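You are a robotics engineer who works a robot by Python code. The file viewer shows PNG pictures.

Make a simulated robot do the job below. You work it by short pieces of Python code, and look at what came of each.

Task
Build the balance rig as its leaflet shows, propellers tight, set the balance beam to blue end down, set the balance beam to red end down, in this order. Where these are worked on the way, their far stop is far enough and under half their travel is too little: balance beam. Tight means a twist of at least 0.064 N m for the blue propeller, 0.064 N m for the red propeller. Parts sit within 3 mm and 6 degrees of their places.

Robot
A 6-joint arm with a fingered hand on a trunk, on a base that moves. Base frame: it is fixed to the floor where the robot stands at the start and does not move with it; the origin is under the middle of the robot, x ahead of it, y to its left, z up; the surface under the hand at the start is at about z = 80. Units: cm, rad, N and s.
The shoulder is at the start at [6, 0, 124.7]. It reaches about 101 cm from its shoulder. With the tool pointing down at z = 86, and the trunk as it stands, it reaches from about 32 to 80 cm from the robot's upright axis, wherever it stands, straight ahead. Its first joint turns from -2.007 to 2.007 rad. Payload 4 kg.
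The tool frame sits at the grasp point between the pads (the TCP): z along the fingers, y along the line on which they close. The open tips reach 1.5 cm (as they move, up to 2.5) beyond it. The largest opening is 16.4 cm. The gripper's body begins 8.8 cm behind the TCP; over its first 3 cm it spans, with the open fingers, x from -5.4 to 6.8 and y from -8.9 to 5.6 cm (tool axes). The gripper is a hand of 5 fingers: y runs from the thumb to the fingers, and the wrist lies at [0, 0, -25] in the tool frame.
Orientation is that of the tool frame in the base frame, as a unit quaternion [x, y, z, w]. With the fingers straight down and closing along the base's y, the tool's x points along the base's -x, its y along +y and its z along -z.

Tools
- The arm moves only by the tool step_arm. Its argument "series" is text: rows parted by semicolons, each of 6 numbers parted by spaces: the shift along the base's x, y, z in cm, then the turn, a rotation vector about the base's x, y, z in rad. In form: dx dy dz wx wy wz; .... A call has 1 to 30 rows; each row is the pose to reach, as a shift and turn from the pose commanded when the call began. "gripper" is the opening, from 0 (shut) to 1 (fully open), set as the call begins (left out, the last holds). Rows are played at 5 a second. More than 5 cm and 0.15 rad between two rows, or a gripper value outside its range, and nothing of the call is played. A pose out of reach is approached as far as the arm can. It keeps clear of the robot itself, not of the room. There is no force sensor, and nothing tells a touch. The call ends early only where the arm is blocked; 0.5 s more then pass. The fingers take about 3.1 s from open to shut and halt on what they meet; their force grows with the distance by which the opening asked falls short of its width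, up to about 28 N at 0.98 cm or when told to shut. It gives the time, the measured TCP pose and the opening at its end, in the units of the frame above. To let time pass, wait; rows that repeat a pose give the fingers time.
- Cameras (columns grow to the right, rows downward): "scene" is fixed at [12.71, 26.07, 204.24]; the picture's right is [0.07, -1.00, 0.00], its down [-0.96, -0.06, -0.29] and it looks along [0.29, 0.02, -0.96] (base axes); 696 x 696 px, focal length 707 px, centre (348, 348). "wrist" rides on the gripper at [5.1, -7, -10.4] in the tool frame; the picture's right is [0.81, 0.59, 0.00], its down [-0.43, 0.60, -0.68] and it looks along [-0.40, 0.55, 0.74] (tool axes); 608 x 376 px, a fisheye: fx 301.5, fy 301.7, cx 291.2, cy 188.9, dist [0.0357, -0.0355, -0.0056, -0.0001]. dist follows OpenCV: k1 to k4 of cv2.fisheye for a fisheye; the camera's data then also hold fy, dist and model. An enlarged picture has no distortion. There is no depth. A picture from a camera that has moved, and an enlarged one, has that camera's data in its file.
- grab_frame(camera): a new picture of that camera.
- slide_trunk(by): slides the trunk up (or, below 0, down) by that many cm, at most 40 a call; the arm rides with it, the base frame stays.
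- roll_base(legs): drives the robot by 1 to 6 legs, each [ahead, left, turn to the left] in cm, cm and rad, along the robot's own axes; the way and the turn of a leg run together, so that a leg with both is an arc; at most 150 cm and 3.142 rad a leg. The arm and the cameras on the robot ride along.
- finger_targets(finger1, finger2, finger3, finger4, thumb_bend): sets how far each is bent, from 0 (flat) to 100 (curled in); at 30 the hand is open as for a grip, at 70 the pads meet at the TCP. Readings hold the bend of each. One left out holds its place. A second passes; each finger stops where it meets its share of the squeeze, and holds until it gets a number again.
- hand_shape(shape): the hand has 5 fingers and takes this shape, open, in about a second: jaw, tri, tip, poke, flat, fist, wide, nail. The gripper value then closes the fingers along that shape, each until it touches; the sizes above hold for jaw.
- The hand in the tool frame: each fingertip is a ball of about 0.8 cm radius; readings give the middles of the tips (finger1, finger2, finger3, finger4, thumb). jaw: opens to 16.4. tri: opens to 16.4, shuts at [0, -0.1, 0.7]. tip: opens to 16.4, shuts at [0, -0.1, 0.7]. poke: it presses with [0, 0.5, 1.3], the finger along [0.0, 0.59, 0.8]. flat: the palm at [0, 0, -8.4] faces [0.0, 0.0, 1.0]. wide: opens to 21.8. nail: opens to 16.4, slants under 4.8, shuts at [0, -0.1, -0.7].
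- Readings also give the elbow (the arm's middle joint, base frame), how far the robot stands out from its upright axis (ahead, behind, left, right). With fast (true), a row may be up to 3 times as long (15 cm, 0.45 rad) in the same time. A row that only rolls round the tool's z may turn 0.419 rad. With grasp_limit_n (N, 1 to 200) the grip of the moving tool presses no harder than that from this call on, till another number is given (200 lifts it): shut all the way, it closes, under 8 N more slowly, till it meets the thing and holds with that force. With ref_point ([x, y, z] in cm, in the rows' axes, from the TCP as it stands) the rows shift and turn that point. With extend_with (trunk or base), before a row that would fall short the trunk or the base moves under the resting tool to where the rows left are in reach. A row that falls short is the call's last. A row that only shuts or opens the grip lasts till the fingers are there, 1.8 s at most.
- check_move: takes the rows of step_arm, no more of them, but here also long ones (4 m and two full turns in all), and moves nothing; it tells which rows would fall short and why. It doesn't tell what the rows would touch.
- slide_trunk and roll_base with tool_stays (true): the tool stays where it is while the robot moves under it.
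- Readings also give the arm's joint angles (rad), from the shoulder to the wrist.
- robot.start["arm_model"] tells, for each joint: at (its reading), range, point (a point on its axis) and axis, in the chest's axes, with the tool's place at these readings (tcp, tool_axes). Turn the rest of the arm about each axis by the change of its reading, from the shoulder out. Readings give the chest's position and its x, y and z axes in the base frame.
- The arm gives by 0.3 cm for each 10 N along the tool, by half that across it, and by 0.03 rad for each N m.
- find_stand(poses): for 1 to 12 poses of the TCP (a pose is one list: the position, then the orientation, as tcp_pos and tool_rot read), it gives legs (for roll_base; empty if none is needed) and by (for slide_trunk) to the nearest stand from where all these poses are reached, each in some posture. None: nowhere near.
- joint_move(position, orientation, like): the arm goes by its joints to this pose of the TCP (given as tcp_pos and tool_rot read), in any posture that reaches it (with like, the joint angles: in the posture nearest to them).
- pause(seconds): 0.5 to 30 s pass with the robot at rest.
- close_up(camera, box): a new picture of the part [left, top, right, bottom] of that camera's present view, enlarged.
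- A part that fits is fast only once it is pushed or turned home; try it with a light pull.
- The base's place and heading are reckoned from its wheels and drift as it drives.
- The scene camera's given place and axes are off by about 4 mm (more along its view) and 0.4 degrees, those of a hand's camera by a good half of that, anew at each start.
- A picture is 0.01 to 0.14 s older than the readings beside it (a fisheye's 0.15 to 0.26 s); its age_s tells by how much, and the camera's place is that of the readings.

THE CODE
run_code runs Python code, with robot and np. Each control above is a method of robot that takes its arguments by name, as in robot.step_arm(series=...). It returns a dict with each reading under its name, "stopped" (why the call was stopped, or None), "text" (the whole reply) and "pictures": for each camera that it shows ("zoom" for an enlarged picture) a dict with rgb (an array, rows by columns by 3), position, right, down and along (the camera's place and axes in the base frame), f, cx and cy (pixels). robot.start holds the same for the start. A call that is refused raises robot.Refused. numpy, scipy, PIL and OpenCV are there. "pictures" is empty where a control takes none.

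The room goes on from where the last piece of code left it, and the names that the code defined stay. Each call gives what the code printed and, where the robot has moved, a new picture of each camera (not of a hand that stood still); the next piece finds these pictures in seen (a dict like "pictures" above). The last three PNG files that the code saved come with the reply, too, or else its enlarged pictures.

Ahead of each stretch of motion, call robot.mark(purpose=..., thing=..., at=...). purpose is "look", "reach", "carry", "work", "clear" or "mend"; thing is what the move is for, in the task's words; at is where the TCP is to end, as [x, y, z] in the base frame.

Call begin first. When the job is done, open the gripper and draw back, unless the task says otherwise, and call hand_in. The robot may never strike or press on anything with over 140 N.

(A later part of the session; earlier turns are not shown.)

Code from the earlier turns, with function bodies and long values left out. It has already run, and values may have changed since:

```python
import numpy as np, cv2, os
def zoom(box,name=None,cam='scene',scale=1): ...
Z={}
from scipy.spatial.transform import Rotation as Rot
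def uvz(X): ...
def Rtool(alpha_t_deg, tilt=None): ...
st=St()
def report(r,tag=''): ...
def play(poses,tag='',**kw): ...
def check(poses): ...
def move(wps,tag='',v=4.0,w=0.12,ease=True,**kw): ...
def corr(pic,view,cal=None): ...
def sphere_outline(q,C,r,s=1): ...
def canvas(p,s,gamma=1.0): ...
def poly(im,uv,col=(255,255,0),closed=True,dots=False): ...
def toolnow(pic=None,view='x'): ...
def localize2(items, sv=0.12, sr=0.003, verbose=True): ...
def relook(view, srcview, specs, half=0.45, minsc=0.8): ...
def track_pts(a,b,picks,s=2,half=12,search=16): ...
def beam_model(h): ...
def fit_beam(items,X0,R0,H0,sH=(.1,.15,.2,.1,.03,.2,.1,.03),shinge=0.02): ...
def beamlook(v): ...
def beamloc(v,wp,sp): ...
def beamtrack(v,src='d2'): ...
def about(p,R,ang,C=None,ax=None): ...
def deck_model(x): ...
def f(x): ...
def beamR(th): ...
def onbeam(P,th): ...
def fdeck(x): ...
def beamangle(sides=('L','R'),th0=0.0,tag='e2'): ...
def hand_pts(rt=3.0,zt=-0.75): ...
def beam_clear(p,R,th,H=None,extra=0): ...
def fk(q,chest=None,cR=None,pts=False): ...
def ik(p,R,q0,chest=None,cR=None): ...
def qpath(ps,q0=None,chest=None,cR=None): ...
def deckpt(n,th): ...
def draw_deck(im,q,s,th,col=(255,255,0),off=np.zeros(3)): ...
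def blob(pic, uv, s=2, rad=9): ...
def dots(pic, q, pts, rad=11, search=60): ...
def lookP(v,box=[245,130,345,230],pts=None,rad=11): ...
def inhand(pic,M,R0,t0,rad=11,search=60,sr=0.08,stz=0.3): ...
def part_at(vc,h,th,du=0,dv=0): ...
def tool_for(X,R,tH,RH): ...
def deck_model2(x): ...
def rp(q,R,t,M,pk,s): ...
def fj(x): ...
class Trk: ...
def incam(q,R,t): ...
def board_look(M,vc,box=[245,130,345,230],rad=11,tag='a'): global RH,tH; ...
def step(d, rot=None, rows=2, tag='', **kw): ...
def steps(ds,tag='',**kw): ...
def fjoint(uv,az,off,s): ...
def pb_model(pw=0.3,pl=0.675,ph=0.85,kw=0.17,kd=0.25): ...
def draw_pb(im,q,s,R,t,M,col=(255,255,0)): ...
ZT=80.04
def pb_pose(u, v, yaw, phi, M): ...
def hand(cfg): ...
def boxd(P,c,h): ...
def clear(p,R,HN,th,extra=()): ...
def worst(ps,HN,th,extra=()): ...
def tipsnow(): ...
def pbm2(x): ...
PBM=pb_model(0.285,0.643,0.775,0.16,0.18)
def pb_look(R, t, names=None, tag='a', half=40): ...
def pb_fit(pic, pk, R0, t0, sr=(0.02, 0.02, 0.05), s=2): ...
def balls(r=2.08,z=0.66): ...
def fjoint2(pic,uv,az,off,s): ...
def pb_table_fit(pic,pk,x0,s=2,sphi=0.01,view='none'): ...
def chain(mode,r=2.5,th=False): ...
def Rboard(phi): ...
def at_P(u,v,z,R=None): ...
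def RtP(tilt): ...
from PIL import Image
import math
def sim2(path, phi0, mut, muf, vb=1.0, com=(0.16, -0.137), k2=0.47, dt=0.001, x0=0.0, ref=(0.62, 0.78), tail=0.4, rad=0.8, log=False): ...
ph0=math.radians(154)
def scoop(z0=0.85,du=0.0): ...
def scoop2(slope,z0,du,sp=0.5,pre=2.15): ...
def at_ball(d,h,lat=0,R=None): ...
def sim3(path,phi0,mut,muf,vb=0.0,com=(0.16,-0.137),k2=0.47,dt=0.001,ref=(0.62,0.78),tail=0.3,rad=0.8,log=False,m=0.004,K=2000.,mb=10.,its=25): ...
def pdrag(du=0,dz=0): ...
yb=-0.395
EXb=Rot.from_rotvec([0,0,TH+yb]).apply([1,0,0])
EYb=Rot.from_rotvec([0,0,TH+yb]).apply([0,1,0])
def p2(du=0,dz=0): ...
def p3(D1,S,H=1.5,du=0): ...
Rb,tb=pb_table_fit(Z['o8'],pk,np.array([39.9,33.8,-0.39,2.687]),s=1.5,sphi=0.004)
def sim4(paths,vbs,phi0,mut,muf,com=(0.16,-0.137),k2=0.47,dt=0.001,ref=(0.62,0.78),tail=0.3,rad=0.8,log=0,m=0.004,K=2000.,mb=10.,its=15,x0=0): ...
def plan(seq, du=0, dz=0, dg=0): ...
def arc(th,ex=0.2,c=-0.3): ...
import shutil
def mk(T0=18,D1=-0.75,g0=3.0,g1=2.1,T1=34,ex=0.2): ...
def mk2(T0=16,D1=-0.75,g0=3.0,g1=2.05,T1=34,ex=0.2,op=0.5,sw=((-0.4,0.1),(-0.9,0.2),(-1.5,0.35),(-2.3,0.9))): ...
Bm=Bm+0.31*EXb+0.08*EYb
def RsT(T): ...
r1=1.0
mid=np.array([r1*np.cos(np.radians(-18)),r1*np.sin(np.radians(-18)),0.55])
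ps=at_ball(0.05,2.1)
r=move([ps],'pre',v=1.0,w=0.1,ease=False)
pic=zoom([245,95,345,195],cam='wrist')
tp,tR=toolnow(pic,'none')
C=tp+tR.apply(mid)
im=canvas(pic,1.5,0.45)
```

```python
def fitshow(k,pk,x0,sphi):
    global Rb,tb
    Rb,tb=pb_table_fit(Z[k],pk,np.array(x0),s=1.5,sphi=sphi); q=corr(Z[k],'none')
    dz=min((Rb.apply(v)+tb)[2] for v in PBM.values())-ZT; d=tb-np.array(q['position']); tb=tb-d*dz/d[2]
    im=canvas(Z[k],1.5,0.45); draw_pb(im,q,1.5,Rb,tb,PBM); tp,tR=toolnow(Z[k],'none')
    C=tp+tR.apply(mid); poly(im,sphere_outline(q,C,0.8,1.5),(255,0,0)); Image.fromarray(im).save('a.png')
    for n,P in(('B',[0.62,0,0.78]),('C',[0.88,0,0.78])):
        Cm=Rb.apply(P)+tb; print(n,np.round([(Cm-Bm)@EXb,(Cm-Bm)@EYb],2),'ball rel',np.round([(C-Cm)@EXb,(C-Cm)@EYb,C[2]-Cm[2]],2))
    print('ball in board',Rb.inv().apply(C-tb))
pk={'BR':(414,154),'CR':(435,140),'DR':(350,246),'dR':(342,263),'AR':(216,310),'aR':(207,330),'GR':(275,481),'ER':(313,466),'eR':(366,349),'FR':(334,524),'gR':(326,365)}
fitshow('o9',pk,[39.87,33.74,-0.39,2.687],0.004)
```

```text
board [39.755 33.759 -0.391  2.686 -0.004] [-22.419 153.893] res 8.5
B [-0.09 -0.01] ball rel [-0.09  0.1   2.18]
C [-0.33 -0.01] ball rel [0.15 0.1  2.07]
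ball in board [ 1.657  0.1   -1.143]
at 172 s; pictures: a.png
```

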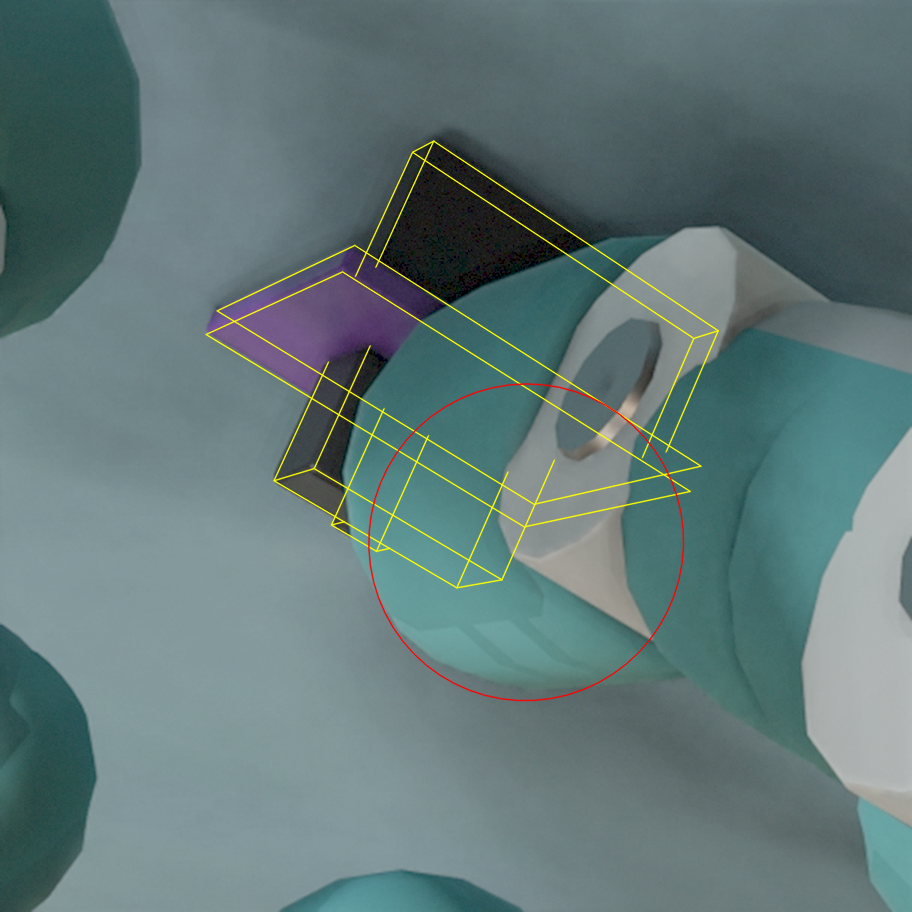

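```python
rows=[at_ball(d,h,-0.05) for d,h in [(0.1,1.85),(0.1,1.6),(0.1,1.38),(0.0,1.37),(-0.3,1.36),(-0.6,1.35),(-0.85,1.33)]]
r=play(rows,'drag')
pic=zoom([245,95,345,195],cam='wrist'); Z['o10']=pic
tp,tR=toolnow(pic,'none'); C=tp+tR.apply(mid); print('ball d,lat,h',np.round([(C-Bm)@EXb,(C-Bm)@EYb,C[2]-ZT],2)); T=tipsnow()
Image.fromarray(canvas(pic,1.5,0.45)).save('a_raw.png')
```

```text
drag t 173.4 stopped None uvz [39.072 34.085 82.56 ] err(uvz) [0.118 0.037 0.386] rot err [-0.004 -0.002  0.001] open 1.95
ball d,lat,h [-0.81  0.05  1.59]
tips r [0.79 3.48 2.66 2.67 3.47] z [0.37 0.49 0.51 0.49 0.5 ]
at 173 s; pictures: scene, wrist, a_raw.png
```

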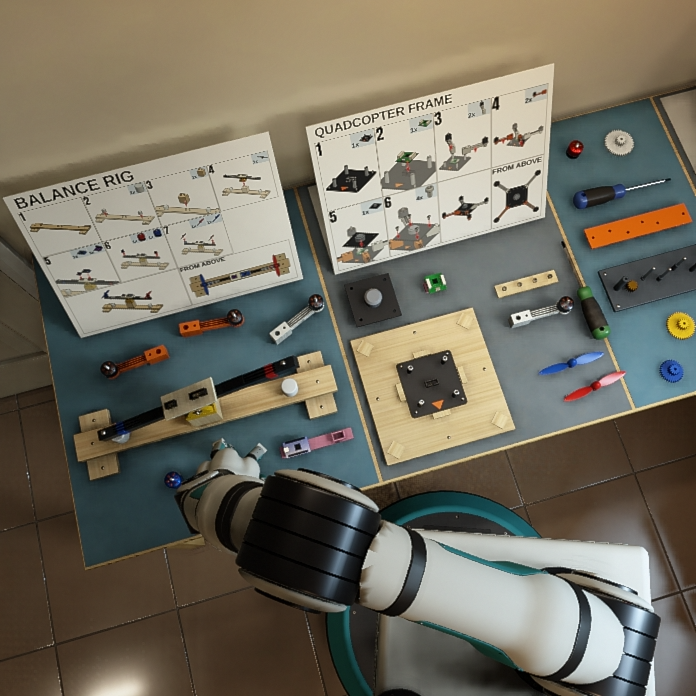

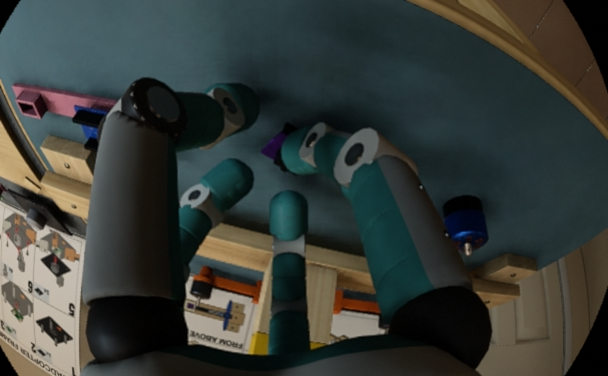

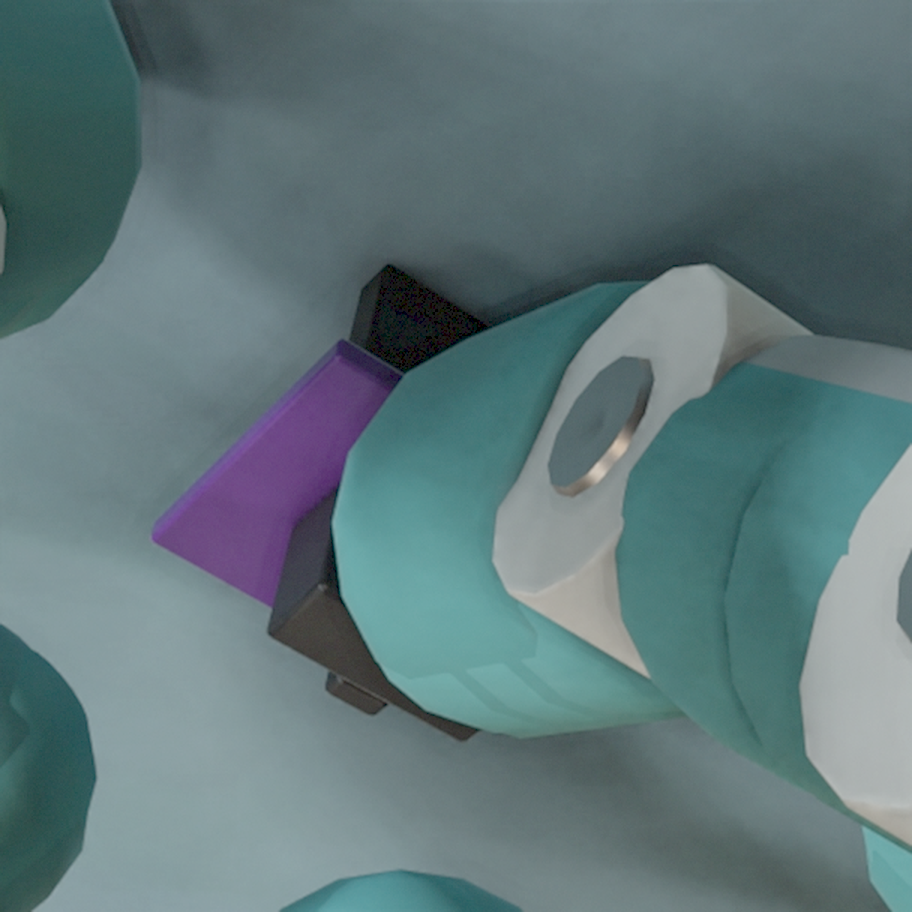

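```python
pk={'BR':(362,289),'CR':(388,263),'DR':(342,338),'dR':(338,353),'AR':(156,524),'aR':(152,540),'GR':(267,634),'ER':(322,586),'FR':(326,689),'FL':(371,716),'gR':(294,524),'GL':(463,741)}
fitshow('o10',pk,[39.3,33.9,-0.39,3.2],0.5)
```

```text
board [39.385 33.999 -0.384  3.143  0.002] [-22.011 180.109] res 5.9
B [-0.24  0.07] ball rel [-0.57 -0.02  1.59]
C [-0.5   0.06] ball rel [-0.31 -0.02  1.59]
ball in board [ 1.19  -0.014 -0.814]
at 173 s; pictures: a.png
```

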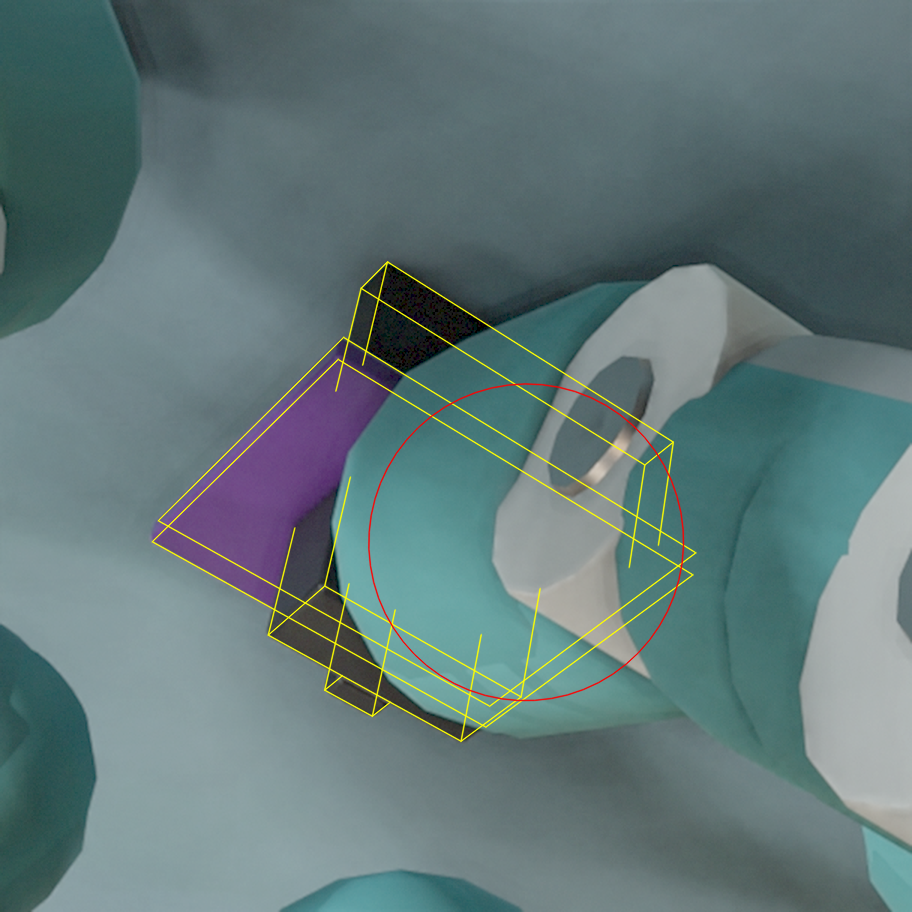

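```python
rows=[]
for a in (3,7,11,15,18,20):
    c,s=np.cos(np.radians(a)),np.sin(np.radians(a)); du_,dz_=(-0.16*c-1.82*s)+0.16,(-0.16*s+1.82*c)-1.82
    rows.append(at_ball(-0.85+du_,1.33+dz_,-0.03,RsT(16+a)))
robot.mark(purpose='mend',thing='purple board',at=list(map(float,rows[-1][0])))
r=play(rows,'tilt')
pic=zoom([245,95,345,195],cam='wrist'); Z['o11']=pic
tp,tR=toolnow(pic,'none'); C=tp+tR.apply(mid); print('ball d,lat,h',np.round([(C-Bm)@EXb,(C-Bm)@EYb,C[2]-ZT],2)); T=tipsnow()
Image.fromarray(canvas(pic,1.5,0.45)).save('a_raw.png')
```

```text
tilt t 175.6 stopped None uvz [37.998 34.468 82.35 ] err(uvz) [-0.098  0.041  0.112] rot err [ 0.002 -0.     0.004] open 2.0
ball d,lat,h [-1.39 -0.09  1.22]
tips r [0.62 3.41 2.67 2.66 3.52] z [0.47 0.55 0.54 0.52 0.52]
at 176 s; pictures: scene, wrist, a_raw.png
```

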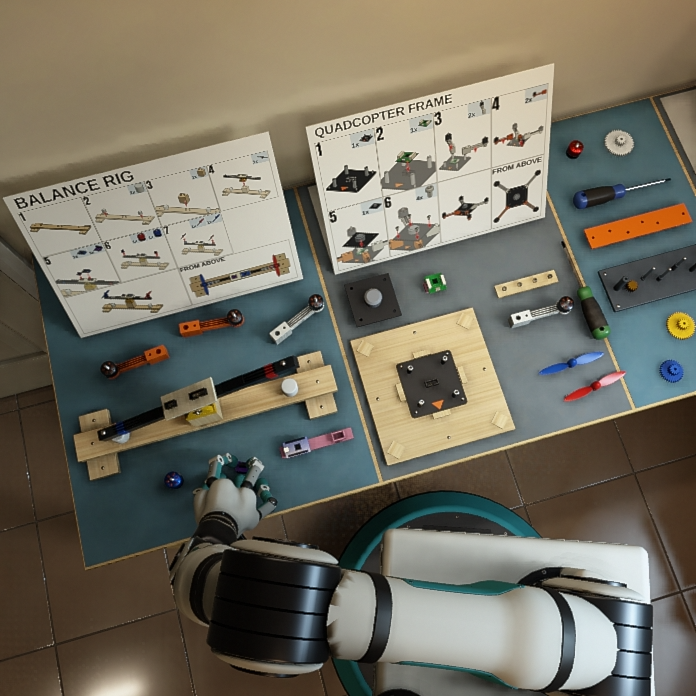

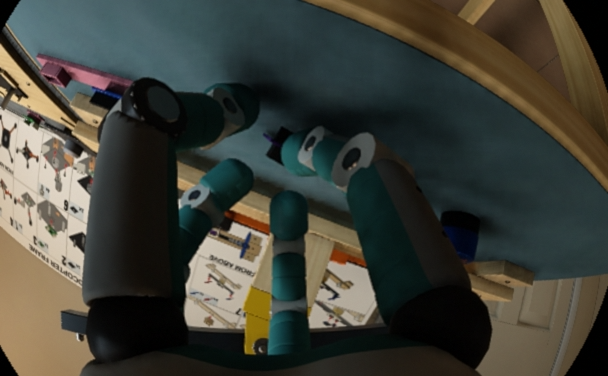

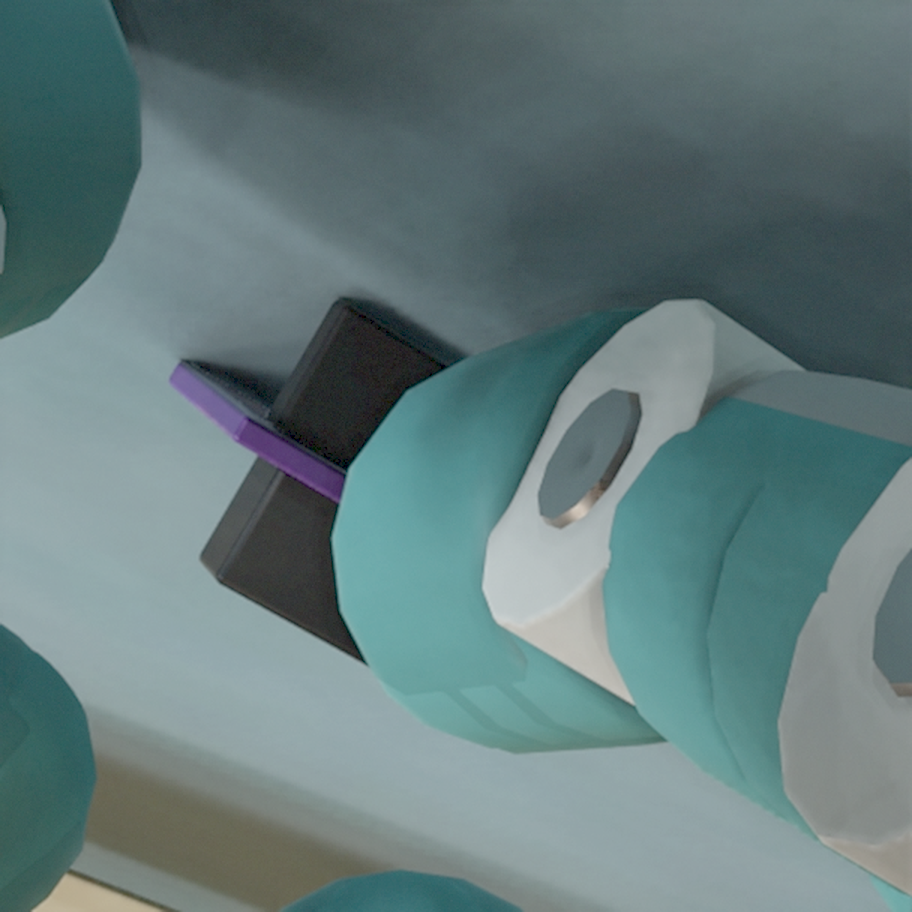

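```python
pk={'BR':(331,305),'CR':(345,297),'DR':(245,416),'dR':(235,440),'AR':(183,360),'aR':(169,381),'GR':(200,558),'ER':(218,581)}
fitshow('o11',pk,[39.6,33.9,-0.39,2.687],0.004)
print(st.last['bend'], st.last['fingertips'])
print(robot.start['text'][:3000])
```

```text
board [39.706 33.678 -0.375  2.681 -0.084] [-21.458 153.617] res 9.1
B [-0.29 -0.19] ball rel [-1.1  0.1  1.2]
C [-0.52 -0.2 ] ball rel [-0.87  0.11  1.09]
ball in board [2.136 0.125 0.189]
[71.0, 57.0, 61.0, 61.0, 57.0] [[0.73, -0.09, 0.58], [2.04, 2.81, 0.65], [-1.54, 2.17, 0.68], [-2.53, -0.82, 0.63], [0.01, -3.57, 0.7]]
time: 0.0
tcp_pos: [51.17, -8.37, 112.64]
tool_rot: [0.0, 1.0, 0.0, -0.001]
opening: 16.41
shape: jaw
bend: [30.0, 30.0, 30.0, 30.0, 30.0]
fingertips: [[8.48, -2.83, 0.74], [5.25, 7.32, 0.7], [-5.3, 7.33, 0.72], [-8.49, -2.85, 0.62], [0.03, -9.05, 0.62]]
joint angles: [0.183, 0.202, 0.0, 1.998, 0.0, 0.941, -1.754]
elbow: [16.84, -2.26, 158.39]
trunk travel left (down, up): [-77.5, 21.5]
robot x, y, heading: [-0.07, 0.05, 0.0]
stands out: [60.9, 30.8, 30.8, 30.8]
chest position: [0.12, 0.04, 124.57]
chest axes: [[1.0, 0.0, -0.0011], [0.0, 1.0, -0.0006], [0.0011, 0.0006, 1.0]]
at 176 s; pictures: a.png
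```

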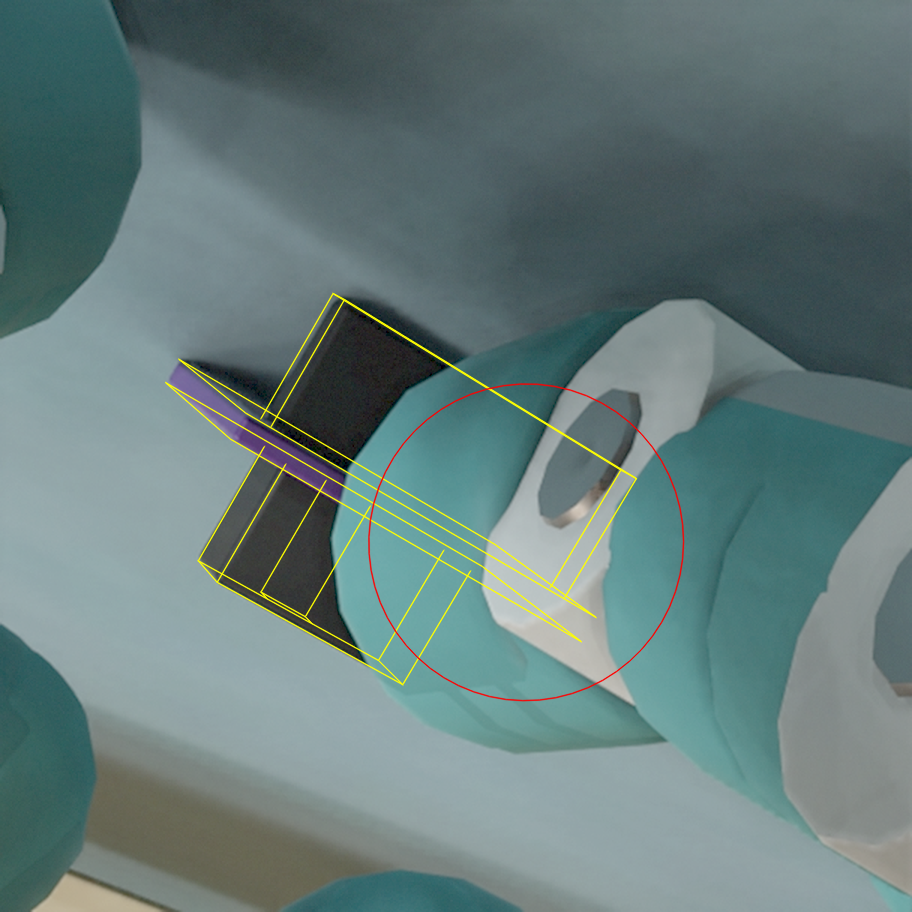

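```python
for k,uv in(('o9',(608,390)),('o10',(600,425)),('o11',(589,458)),('o7',(640,240)),('o5',(597,290))):
    print(k,fjoint2(Z[k],uv,-18,0.85,1.5),fjoint2(Z[k],uv,-18,-0.85,1.5))
for l in st.log[-8:]: print(l[0],l[3]['fingertips'][0],l[3]['bend'],np.round(uvz(np.array(l[3]['tcp_pos'])-l[1]),2))
zoom([190,420,300,530],'b.png')
```

```text
o9 [0.95 2.27] [1.57 5.07]
o10 [0.88 1.89] [1.49 4.61]
o11 [0.8  1.54] [1.39 4.19]
o7 [2.93 6.46] [ 3.99 10.19]
o5 [2.47 5.47] [3.43 8.98]
roll [2.34, -0.83, 0.69] [62.0, 57.0, 61.0, 61.0, 57.0] [-0.3   0.02  0.18]
pre [2.34, -0.83, 0.69] [62.0, 57.0, 61.0, 61.0, 57.0] [-0.1  -0.04  0.17]
drag [2.06, -0.67, 0.61] [63.0, 57.0, 61.0, 61.0, 57.0] [-0.05  0.3   0.2 ]
up [2.06, -0.56, 0.52] [64.0, 57.0, 61.0, 61.0, 57.0] [0.01 0.05 0.3 ]
 [1.03, -0.33, 0.73] [69.0, 57.0, 61.0, 61.0, 57.0] [0.   0.04 0.27]
pre [1.03, -0.33, 0.73] [69.0, 57.0, 61.0, 61.0, 57.0] [-0.11  0.05  0.17]
drag [0.82, -0.22, 0.5] [71.0, 57.0, 61.0, 61.0, 57.0] [0.12 0.04 0.39]
tilt [0.73, -0.09, 0.58] [71.0, 57.0, 61.0, 61.0, 57.0] [-0.1   0.04  0.11]
at 176 s; pictures: b.png
```

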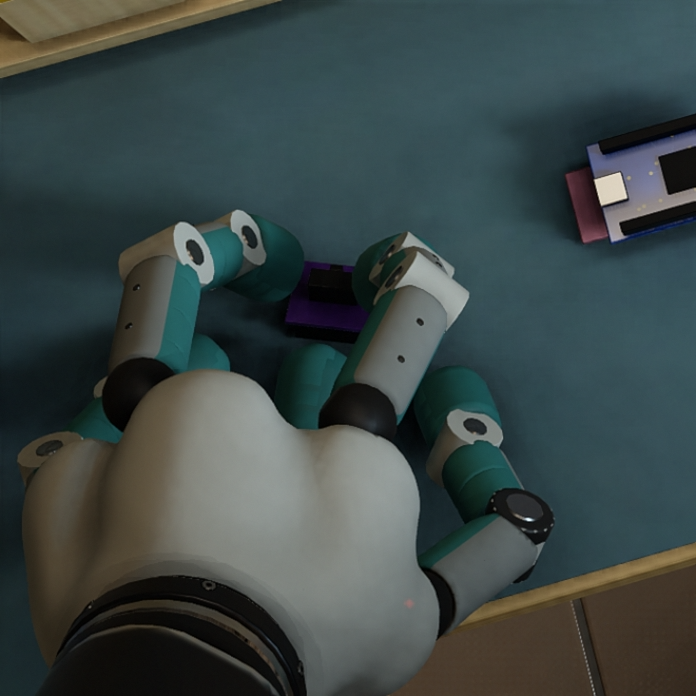

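```python
az=np.radians(-18)
for k,uv in(('o9',(608,390)),('o10',(600,425)),('o11',(589,458)),('o7',(640,240)),('o5',(597,290))):
    j=fjoint2(Z[k],uv,az,0.85,1.5); tp,tR=toolnow(Z[k],'none'); X=tp+tR.apply([j[0]*np.cos(az),j[0]*np.sin(az),j[1]]); print(k,j,'height',round(X[2]-ZT,2))
im=canvas(Z['o11'],1.5,0.45)
pic=zoom([255,95,395,215],cam='wrist'); Image.fromarray(canvas(pic,1.5,0.4)).save('a_raw.png')
```

```text
o9 [ 2.61 -0.84] height 3.08
o10 [ 2.54 -1.03] height 2.68
o11 [ 2.46 -1.17] height 1.75
o7 [ 4.15 -0.79] height 3.34
o5 [ 3.87 -0.8 ] height 2.95
at 176 s; pictures: a_raw.png
```

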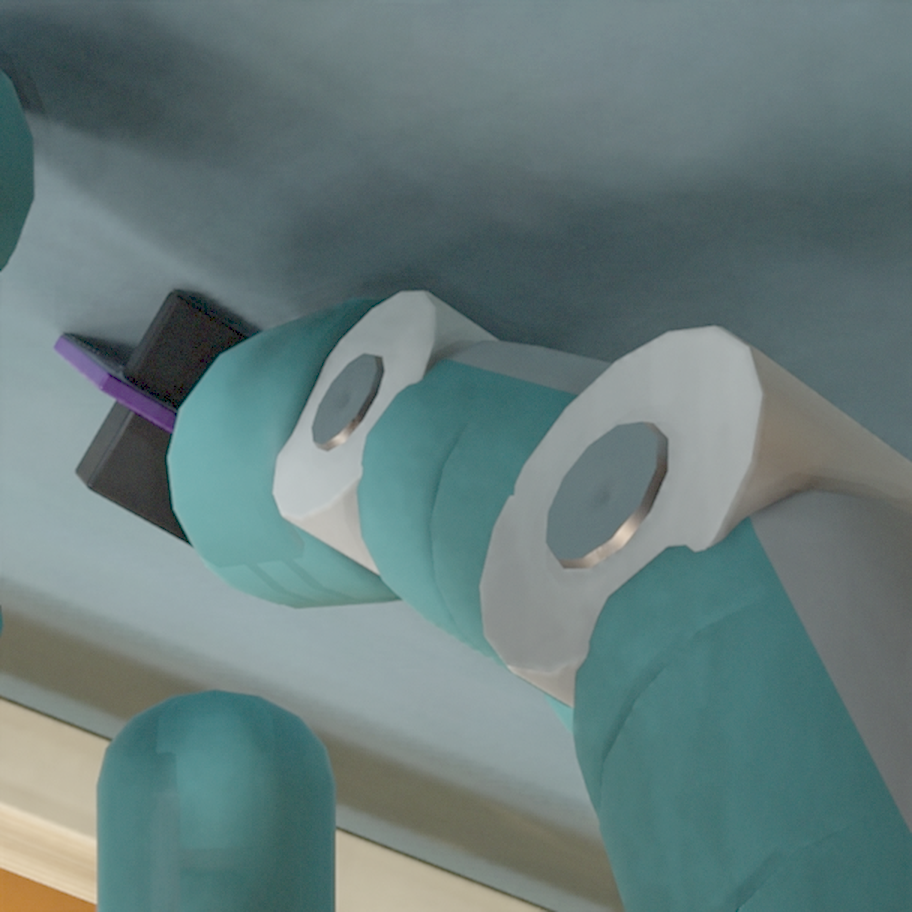

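```python
print('knuckle',fjoint2(pic,(605,495),az,1.0,1.5))
def mk3(T0=3,D1=-0.6,g0=2.5,g1=2.03,T1=45,ex=0.2,op=0.35,sw=((-0.4,0.15),(-0.9,0.3),(-1.5,0.5),(-2.3,1.2))):
    seq=[(-0.0,2.1,T0,g0),(-0.0,1.55,T0,g0),(D1/2,1.55,T0,g0),(D1,1.55,T0,g0),(D1,1.55,T0,g1)]
    c=D1+0.2
    for a in np.linspace(0,T1-T0,6)[1:]:
        th=np.radians(7+a); seq.append((c-1.75*np.sin(th),1.75*np.cos(th)-ex,T0+a,g1))
    u,z=seq[-1][:2]; u-=op*math.cos(math.radians(T1)); z-=op*math.sin(math.radians(T1))
    seq+=[(u,z,T1,g1+op)]+[(u+a,z+b,T1,g1+op) for a,b in sw]
    return seq
print(sim4(plan(mk3()),[0,0.83],ph0,0.3,0.4,log=200))
for kw in (dict(),dict(T0=8),dict(T1=40)):
  print(kw)
  for mut,muf,com in((0.2,0.3,(0.16,-0.137)),(0.3,0.3,(0,-0.08)),(0.3,1.0,(0.16,-0.137)),(0.45,0.5,(0,0.05))):
    print(' ',mut,muf,[sim4(plan(mk3(**kw),du,dz,dg),[0,0.83],ph0,mut,muf,its=10,com=com)for du,dz,dg in((0,0,0),(0.1,-0.1,0),(0.0,0.1,0),(0,0,0.07),(0,0,-0.15))])
```

```text
knuckle [ 4.19 -4.08]
(312, -2.0, 9, 13, [(0.0, 154, 0.82, 0.0), (0.2, 154, 0.82, 5.2), (0.4, 175, 0.55, 4.3), (0.6, 183, 0.39, 4.6), (0.8, 180, 0.32, 7.3), (1.0, 187, 0.11, 7.9), (1.2, 196, -0.05, 8.4), (1.4, 205, -0.22, 8.8), (1.6, 214, -0.41, 9.0), (1.8, 223, -0.59, 8.8), (2.0, 223, -0.61, 4.6), (2.2, 232, -0.79, 1.4), (2.4, 248, -1.08, 0.0), (2.6, 293, -1.71, 0.0), (2.8, 312, -2.03, 0.0), (3.0, 312, -2.03, 0.0)])
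{}
  0.2 0.3 [(312, -1.8, 10, 15), (312, -2.1, 14, 13), (312, -1.7, 6, 12), (312, -1.6, 8, 15), (312, -1.9, 15, 15)]
  0.3 0.3 [(312, -1.9, 9, 14), (312, -1.9, 14, 16), (312, -2.0, 5, 14), (312, -1.9, 7, 14), (312, -2.1, 14, 16)]
  0.3 1.0 [(312, -2.5, 9, 14), (312, -2.7, 14, 14), (312, -2.2, 5, 14), (312, -2.3, 9, 14), (312, -2.7, 15, 14)]
  0.45 0.5 [(263, -1.1, 8, 10), (263, -1.0, 12, 8), (263, -1.0, 5, 11), (312, -1.8, 7, 13), (263, -1.2, 14, 8)]
{'T0': 8}
  0.2 0.3 [(312, -1.6, 7, 15), (312, -1.6, 10, 15), (312, -1.2, 4, 12), (312, -1.5, 6, 15), (312, -1.6, 11, 15)]
  0.3 0.3 [(312, -1.9, 7, 15), (312, -1.8, 10, 15), (312, -1.5, 4, 16), (312, -1.7, 6, 16), (312, -2.0, 10, 15)]
  0.3 1.0 [(312, -2.0, 6, 14), (312, -2.2, 12, 14), (312, -1.5, 3, 13), (312, -1.9, 5, 13), (312, -2.3, 10, 14)]
  0.45 0.5 [(263, -0.9, 7, 11), (263, -0.9, 10, 11), (263, -0.7, 4, 12), (263, -0.9, 5, 16), (263, -1.0, 10, 10)]
{'T1': 40}
  0.2 0.3 [(312, -2.4, 10, 15), (312, -2.7, 14, 17), (312, -2.1, 5, 14), (312, -2.2, 7, 15), (312, -2.7, 14, 16)]
  0.3 0.3 [(312, -2.0, 9, 15), (312, -1.9, 13, 17), (312, -2.0, 5, 15), (312, -2.0, 7, 15), (312, -2.1, 14, 16)]
  0.3 1.0 [(312, -2.6, 9, 15), (312, -2.7, 14, 14), (312, -2.2, 5, 15), (312, -2.3, 9, 15), (312, -2.8, 14, 14)]
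  0.45 0.5 [(312, -1.9, 8, 13), (263, -1.0, 12, 9), (263, -1.0, 5, 12), (312, -1.8, 7, 13), (263, -1.2, 13, 10)]
at 176 s; pictures: none, as the robot has not moved
```

```python
Bm=Bm-0.2*EXb-0.08*EYb
r1=1.15; mid=np.array([r1*np.cos(np.radians(-18)),r1*np.sin(np.radians(-18)),0.6])
print(check([at_ball(-1.7,1.0,0,RsT(a)) for a in (36,42,47)]+[at_ball(-4.3,2.2,0,RsT(47))]))
Rs=RsT(6); ps=at_ball(0.1,2.1)
robot.mark(purpose='mend',thing='purple board',at=list(map(float,ps[0])))
r=move([at_ball(-1.2,2.2,0,RsT(30)),at_ball(-0.3,2.6)],'up',v=1.5,w=0.1)
r=robot.finger_targets(finger1=68.3,finger3=65.3,finger4=65.3,finger2=60,thumb_bend=59); report(r); print(r['bend'],r['fingertips'])
r=move([ps],'pre',v=1.0,w=0.1,ease=False)
pic=zoom([245,95,345,195],cam='wrist'); Z['o12']=pic
tp,tR=toolnow(pic,'none'); C=tp+tR.apply(mid); print('ball d,lat,h',np.round([(C-Bm)@EXb,(C-Bm)@EYb,C[2]-ZT],2)); print(r['fingertips'])
im=canvas(pic,1.5,0.45); Image.fromarray(im).save('a_raw.png')
```

```text
every row is in reach
fingertips at the last pose, as now bent (base frame): [[21.1, 45.5, 82.7], [21.0, 48.7, 82.3], [23.2, 46.7, 84.8], [23.0, 43.7, 84.7], [20.7, 42.0, 82.4]]
up t 177.7 stopped None uvz [39.588 33.805 83.46 ] err(uvz) [0.073 0.024 0.103] rot err [-0.003 -0.006 -0.002] open 2.0
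 t 178.5 stopped None uvz [39.587 33.773 83.46 ] err(uvz) [ 0.072 -0.008  0.103] rot err [-0.003 -0.006 -0.002] open 1.4
[68.0, 60.0, 65.0, 65.0, 59.0] [[1.08, -0.21, 0.67], [1.7, 2.28, 0.63], [-1.03, 1.41, 0.67], [-1.67, -0.58, 0.66], [-0.08, -2.96, 0.69]]
pre t 179.7 stopped None uvz [39.741 33.697 82.94 ] err(uvz) [-0.144  0.07   0.083] rot err [-0.003 -0.006 -0.002] open 1.42
ball d,lat,h [-0.02  0.    2.17]
[[1.08, -0.21, 0.67], [1.7, 2.28, 0.63], [-1.03, 1.41, 0.67], [-1.67, -0.58, 0.66], [-0.08, -2.96, 0.69]]
at 180 s; pictures: scene, wrist, a_raw.png
```

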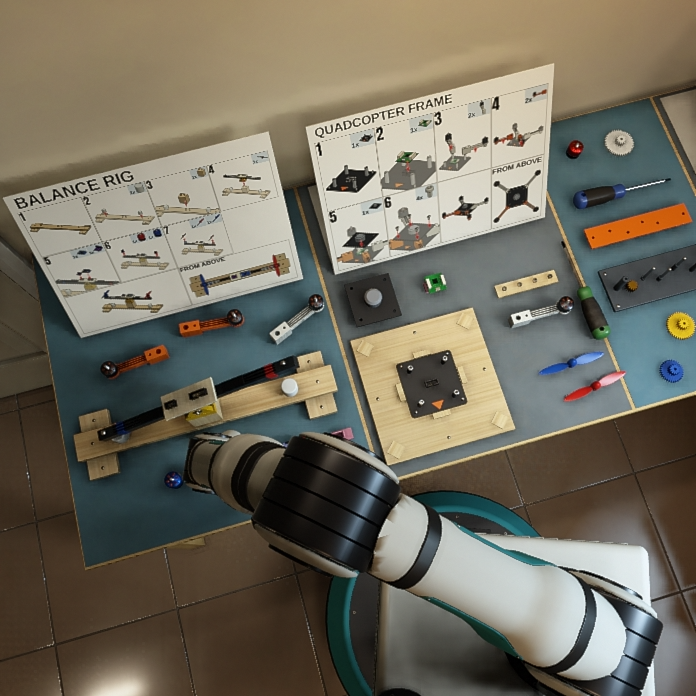

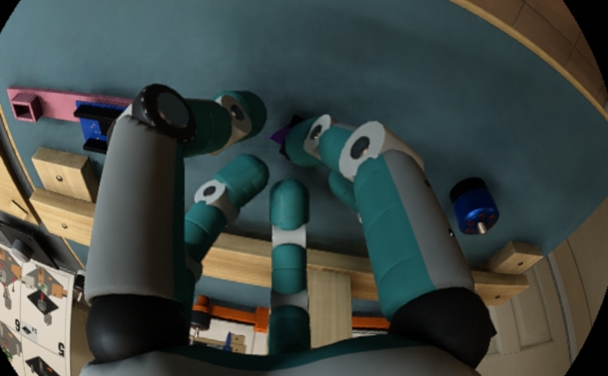

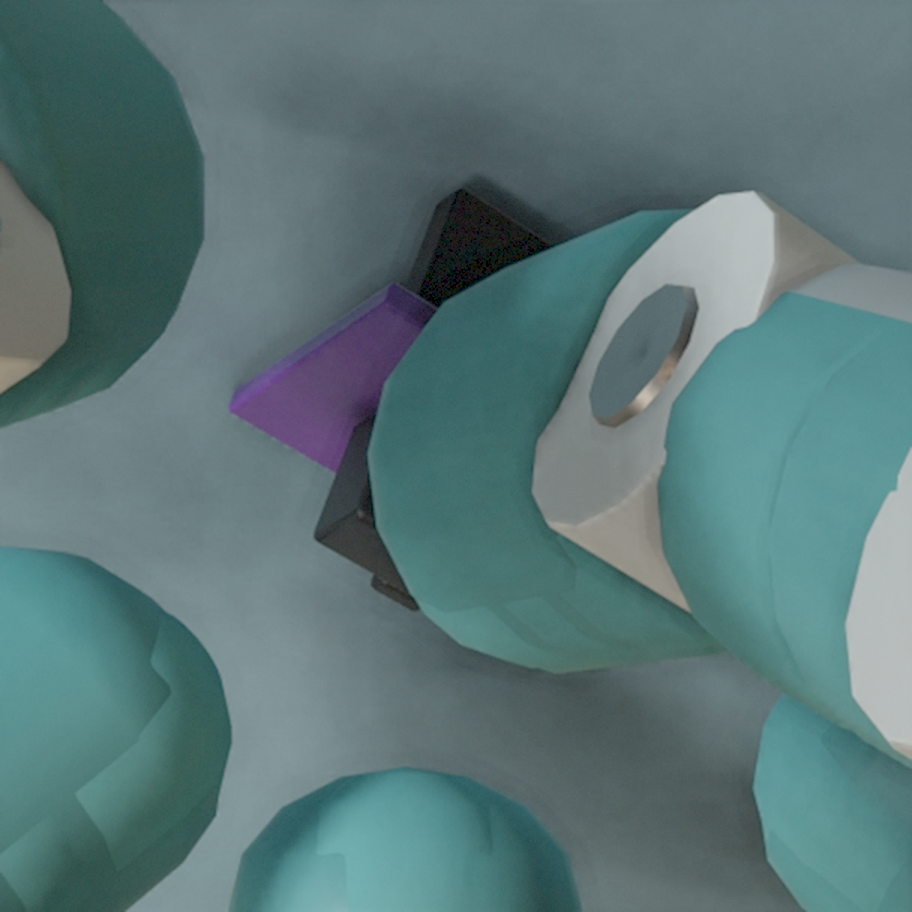

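```python
pk={'BR':(437,206),'CR':(462,188),'DR':(393,283),'dR':(385,301),'AR':(236,392),'aR':(229,410),'GR':(315,537),'ER':(361,512),'FR':(372,586),'FL':(415,611),'gR':(356,428)}
fitshow('o12',pk,[39.6,33.8,-0.39,2.687],0.004)
```

```text
board [39.788 33.929 -0.385  2.687 -0.024] [-22.039 153.965] res 5.6
B [0.06 0.22] ball rel [-0.08 -0.22  2.17]
C [-0.17  0.22] ball rel [ 0.16 -0.21  2.05]
ball in board [ 1.642 -0.216 -1.131]
at 180 s; pictures: a.png
```

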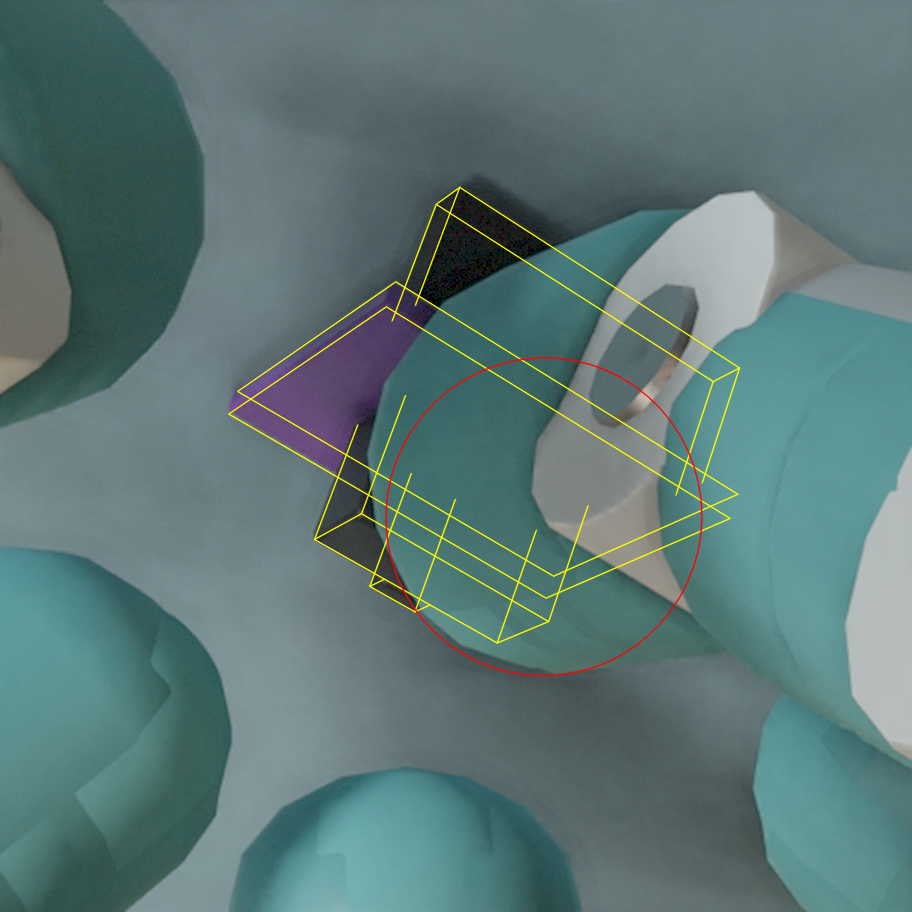

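```python
rows=[at_ball(d,h,0.2) for d,h in [(0.1,1.85),(0.1,1.55),(0.05,1.4),(-0.25,1.38),(-0.55,1.37),(-0.78,1.36)]]
r=play(rows,'drag',grasp_limit_n=8); print(r['fingertips'])
pic0=zoom([245,95,345,195],cam='wrist'); Image.fromarray(canvas(pic0,1.0,0.45)).save('b.png')
r=robot.finger_targets(finger3=68.6,finger4=68.6); report(r); print(r['bend'],r['fingertips'])
pic=zoom([245,95,345,195],cam='wrist'); Z['o13']=pic
tp,tR=toolnow(pic,'none'); C=tp+tR.apply(mid); print('ball d,lat,h',np.round([(C-Bm)@EXb,(C-Bm)@EYb,C[2]-ZT],2))
Image.fromarray(canvas(pic,1.5,0.45)).save('a_raw.png')
```

```text
drag t 181.4 stopped None uvz [39.113 34.081 82.26 ] err(uvz) [-0.036 -0.07   0.143] rot err [-0.004 -0.005 -0.004] open 1.39
[[1.17, -0.43, 0.72], [1.7, 2.28, 0.63], [-1.03, 1.41, 0.67], [-1.67, -0.58, 0.66], [-0.08, -2.96, 0.69]]
 t 182.4 stopped None uvz [39.082 34.113 82.45 ] err(uvz) [-0.067 -0.038  0.333] rot err [-0.004 -0.005 -0.004] open 1.39
[68.0, 60.0, 66.0, 65.0, 59.0] [[1.17, -0.43, 0.72], [1.7, 2.28, 0.63], [-0.89, 1.27, 0.8], [-1.47, -0.51, 0.82], [-0.08, -2.96, 0.69]]
ball d,lat,h [-0.78  0.08  1.68]
at 182 s; pictures: scene, wrist, b.png, a_raw.png
```

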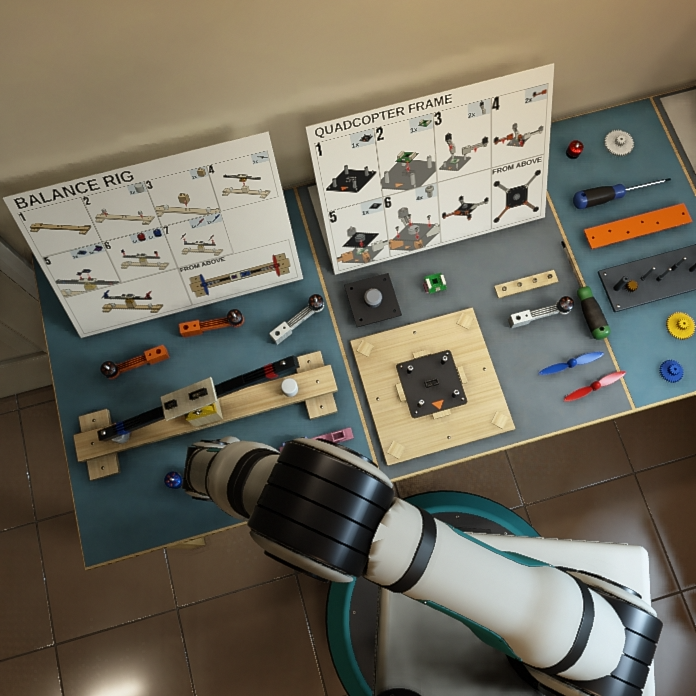

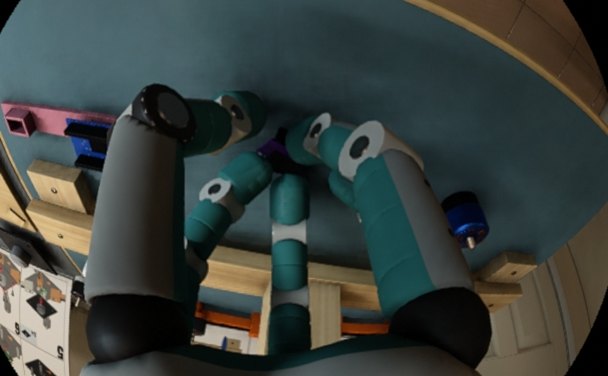

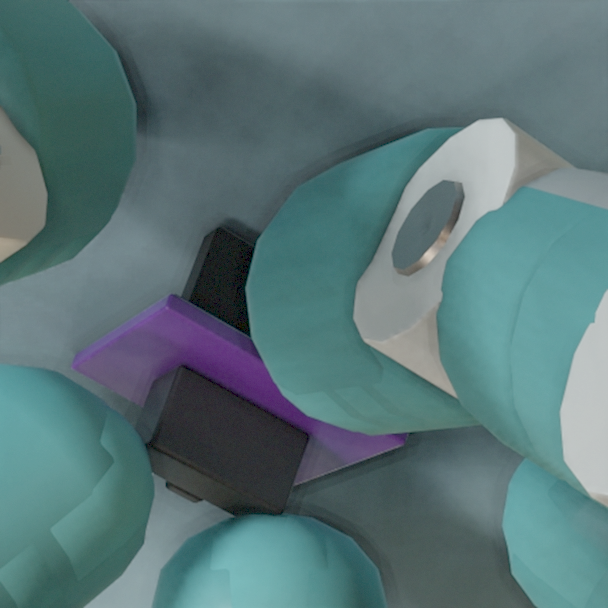

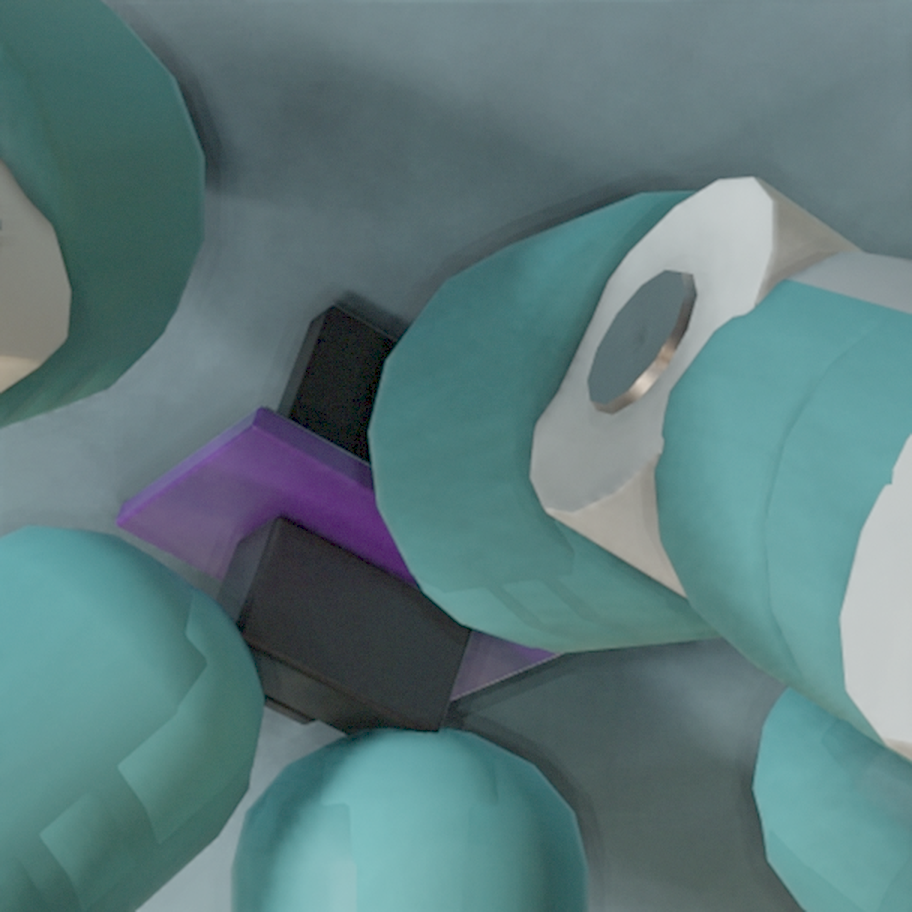

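```python
pk={'BR':(312,322),'CR':(334,304),'DR':(261,406),'dR':(254,424),'AR':(123,505),'aR':(117,523),'eR':(278,517),'gR':(238,542),'eL':(470,631),'ER':(245,640),'EL':(445,729),'FL':(305,724)}
fitshow('o13',pk,[39.6,33.9,-0.39,2.687],0.03)
tp,tR=toolnow(Z['o13'],'none')
for n,T_ in zip(('f1','f2','f3','f4','th'),st.last['fingertips']):
    C=tp+tR.apply(T_); L=Rb.inv().apply(C-tb); print(n,'in board',L.round(2),'h',round(C[2]-ZT,2),'dist plug',boxd(L[None],(0,0,-0.5475),(0.285,0.643,0.3875)).round(2),'pcb',boxd(L[None],(0,0,-0.08),(0.98,1.175,0.08)).round(2))
```

```text
board [39.619 33.764 -0.365  2.69   0.085] [-20.9   154.101] res 14.6
B [0.05 0.03] ball rel [-0.83  0.04  1.68]
C [-0.18  0.03] ball rel [-0.6   0.05  1.57]
ball in board [ 2.105  0.066 -0.37 ]
f1 in board [ 2.12  0.02 -0.22] h 1.55 dist plug [1.84] pcb [1.14]
f2 in board [ 1.8   2.75 -0.51] h 1.68 dist plug [2.6] pcb [1.81]
f3 in board [-0.05  0.92 -1.49] h 1.75 dist plug [0.62] pcb [1.33]
f4 in board [-0.   -0.96 -1.45] h 1.73 dist plug [0.6] pcb [1.29]
th in board [ 1.88 -2.78 -0.42] h 1.63 dist plug [2.67] pcb [1.86]
at 182 s; pictures: a.png
```

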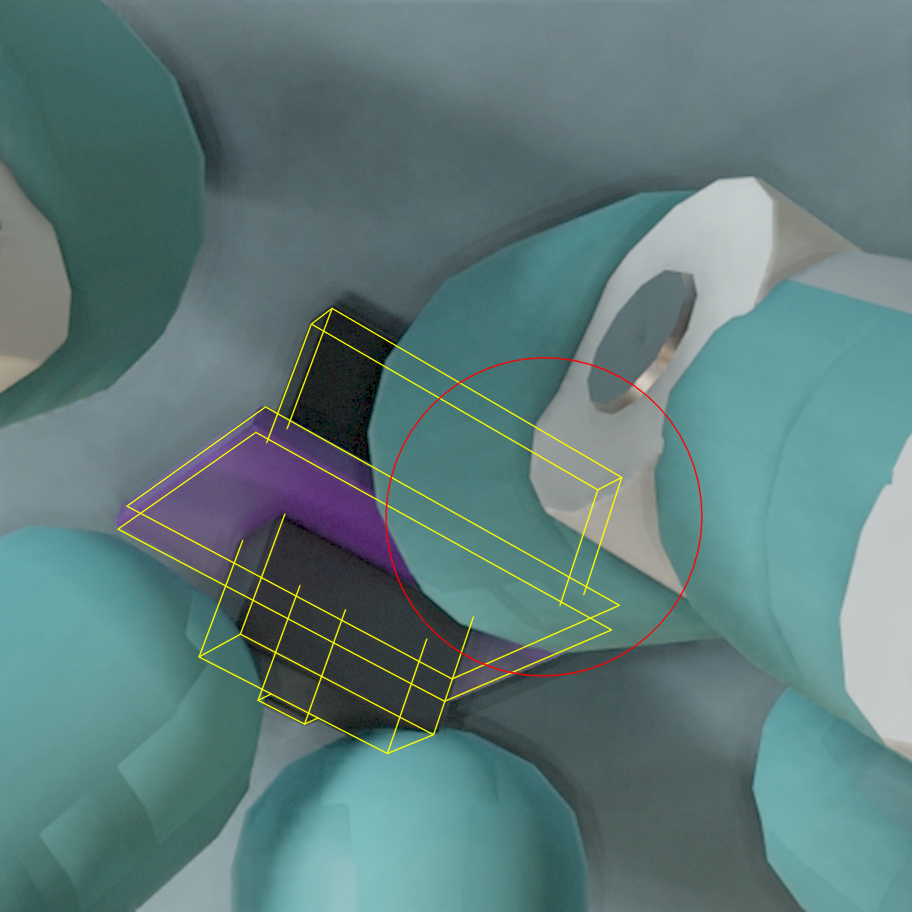

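```python
r=play([at_ball(-0.78,1.8,0.12),at_ball(-0.6,2.2,0.1)],'up',grasp_limit_n=200)
r=robot.finger_targets(finger3=61.5,finger4=61.5); report(r); print(r['bend'],r['fingertips'])
r=play([at_ball(-0.15,2.15,0.1),at_ball(0.2,2.05,0.1)],'pre')
pic=zoom([245,95,345,195],cam='wrist'); Z['o14']=pic
im=canvas(pic,1.5,0.45); Image.fromarray(im).save('a_raw.png'); print(r['fingertips'])
```

```text
up t 183.3 stopped None uvz [39.273 34.023 83.13 ] err(uvz) [-0.004  0.035  0.173] rot err [-0.006 -0.006 -0.   ] open 1.38
 t 184.3 stopped None uvz [39.286 34.03  83.13 ] err(uvz) [0.009 0.041 0.173] rot err [-0.004 -0.007 -0.   ] open 1.39
[68.0, 60.0, 61.0, 61.0, 59.0] [[1.17, -0.43, 0.72], [1.7, 2.28, 0.63], [-1.47, 2.08, 0.65], [-2.5, -0.75, 0.7], [-0.01, -3.11, 0.64]]
pre t 185.2 stopped None uvz [39.963 33.724 82.91 ] err(uvz) [-0.053  0.043  0.103] rot err [-0.006 -0.006 -0.   ] open 1.39
[[1.17, -0.43, 0.72], [1.7, 2.28, 0.63], [-1.47, 2.08, 0.65], [-2.5, -0.75, 0.7], [-0.01, -3.11, 0.64]]
at 185 s; pictures: scene, wrist, a_raw.png
```

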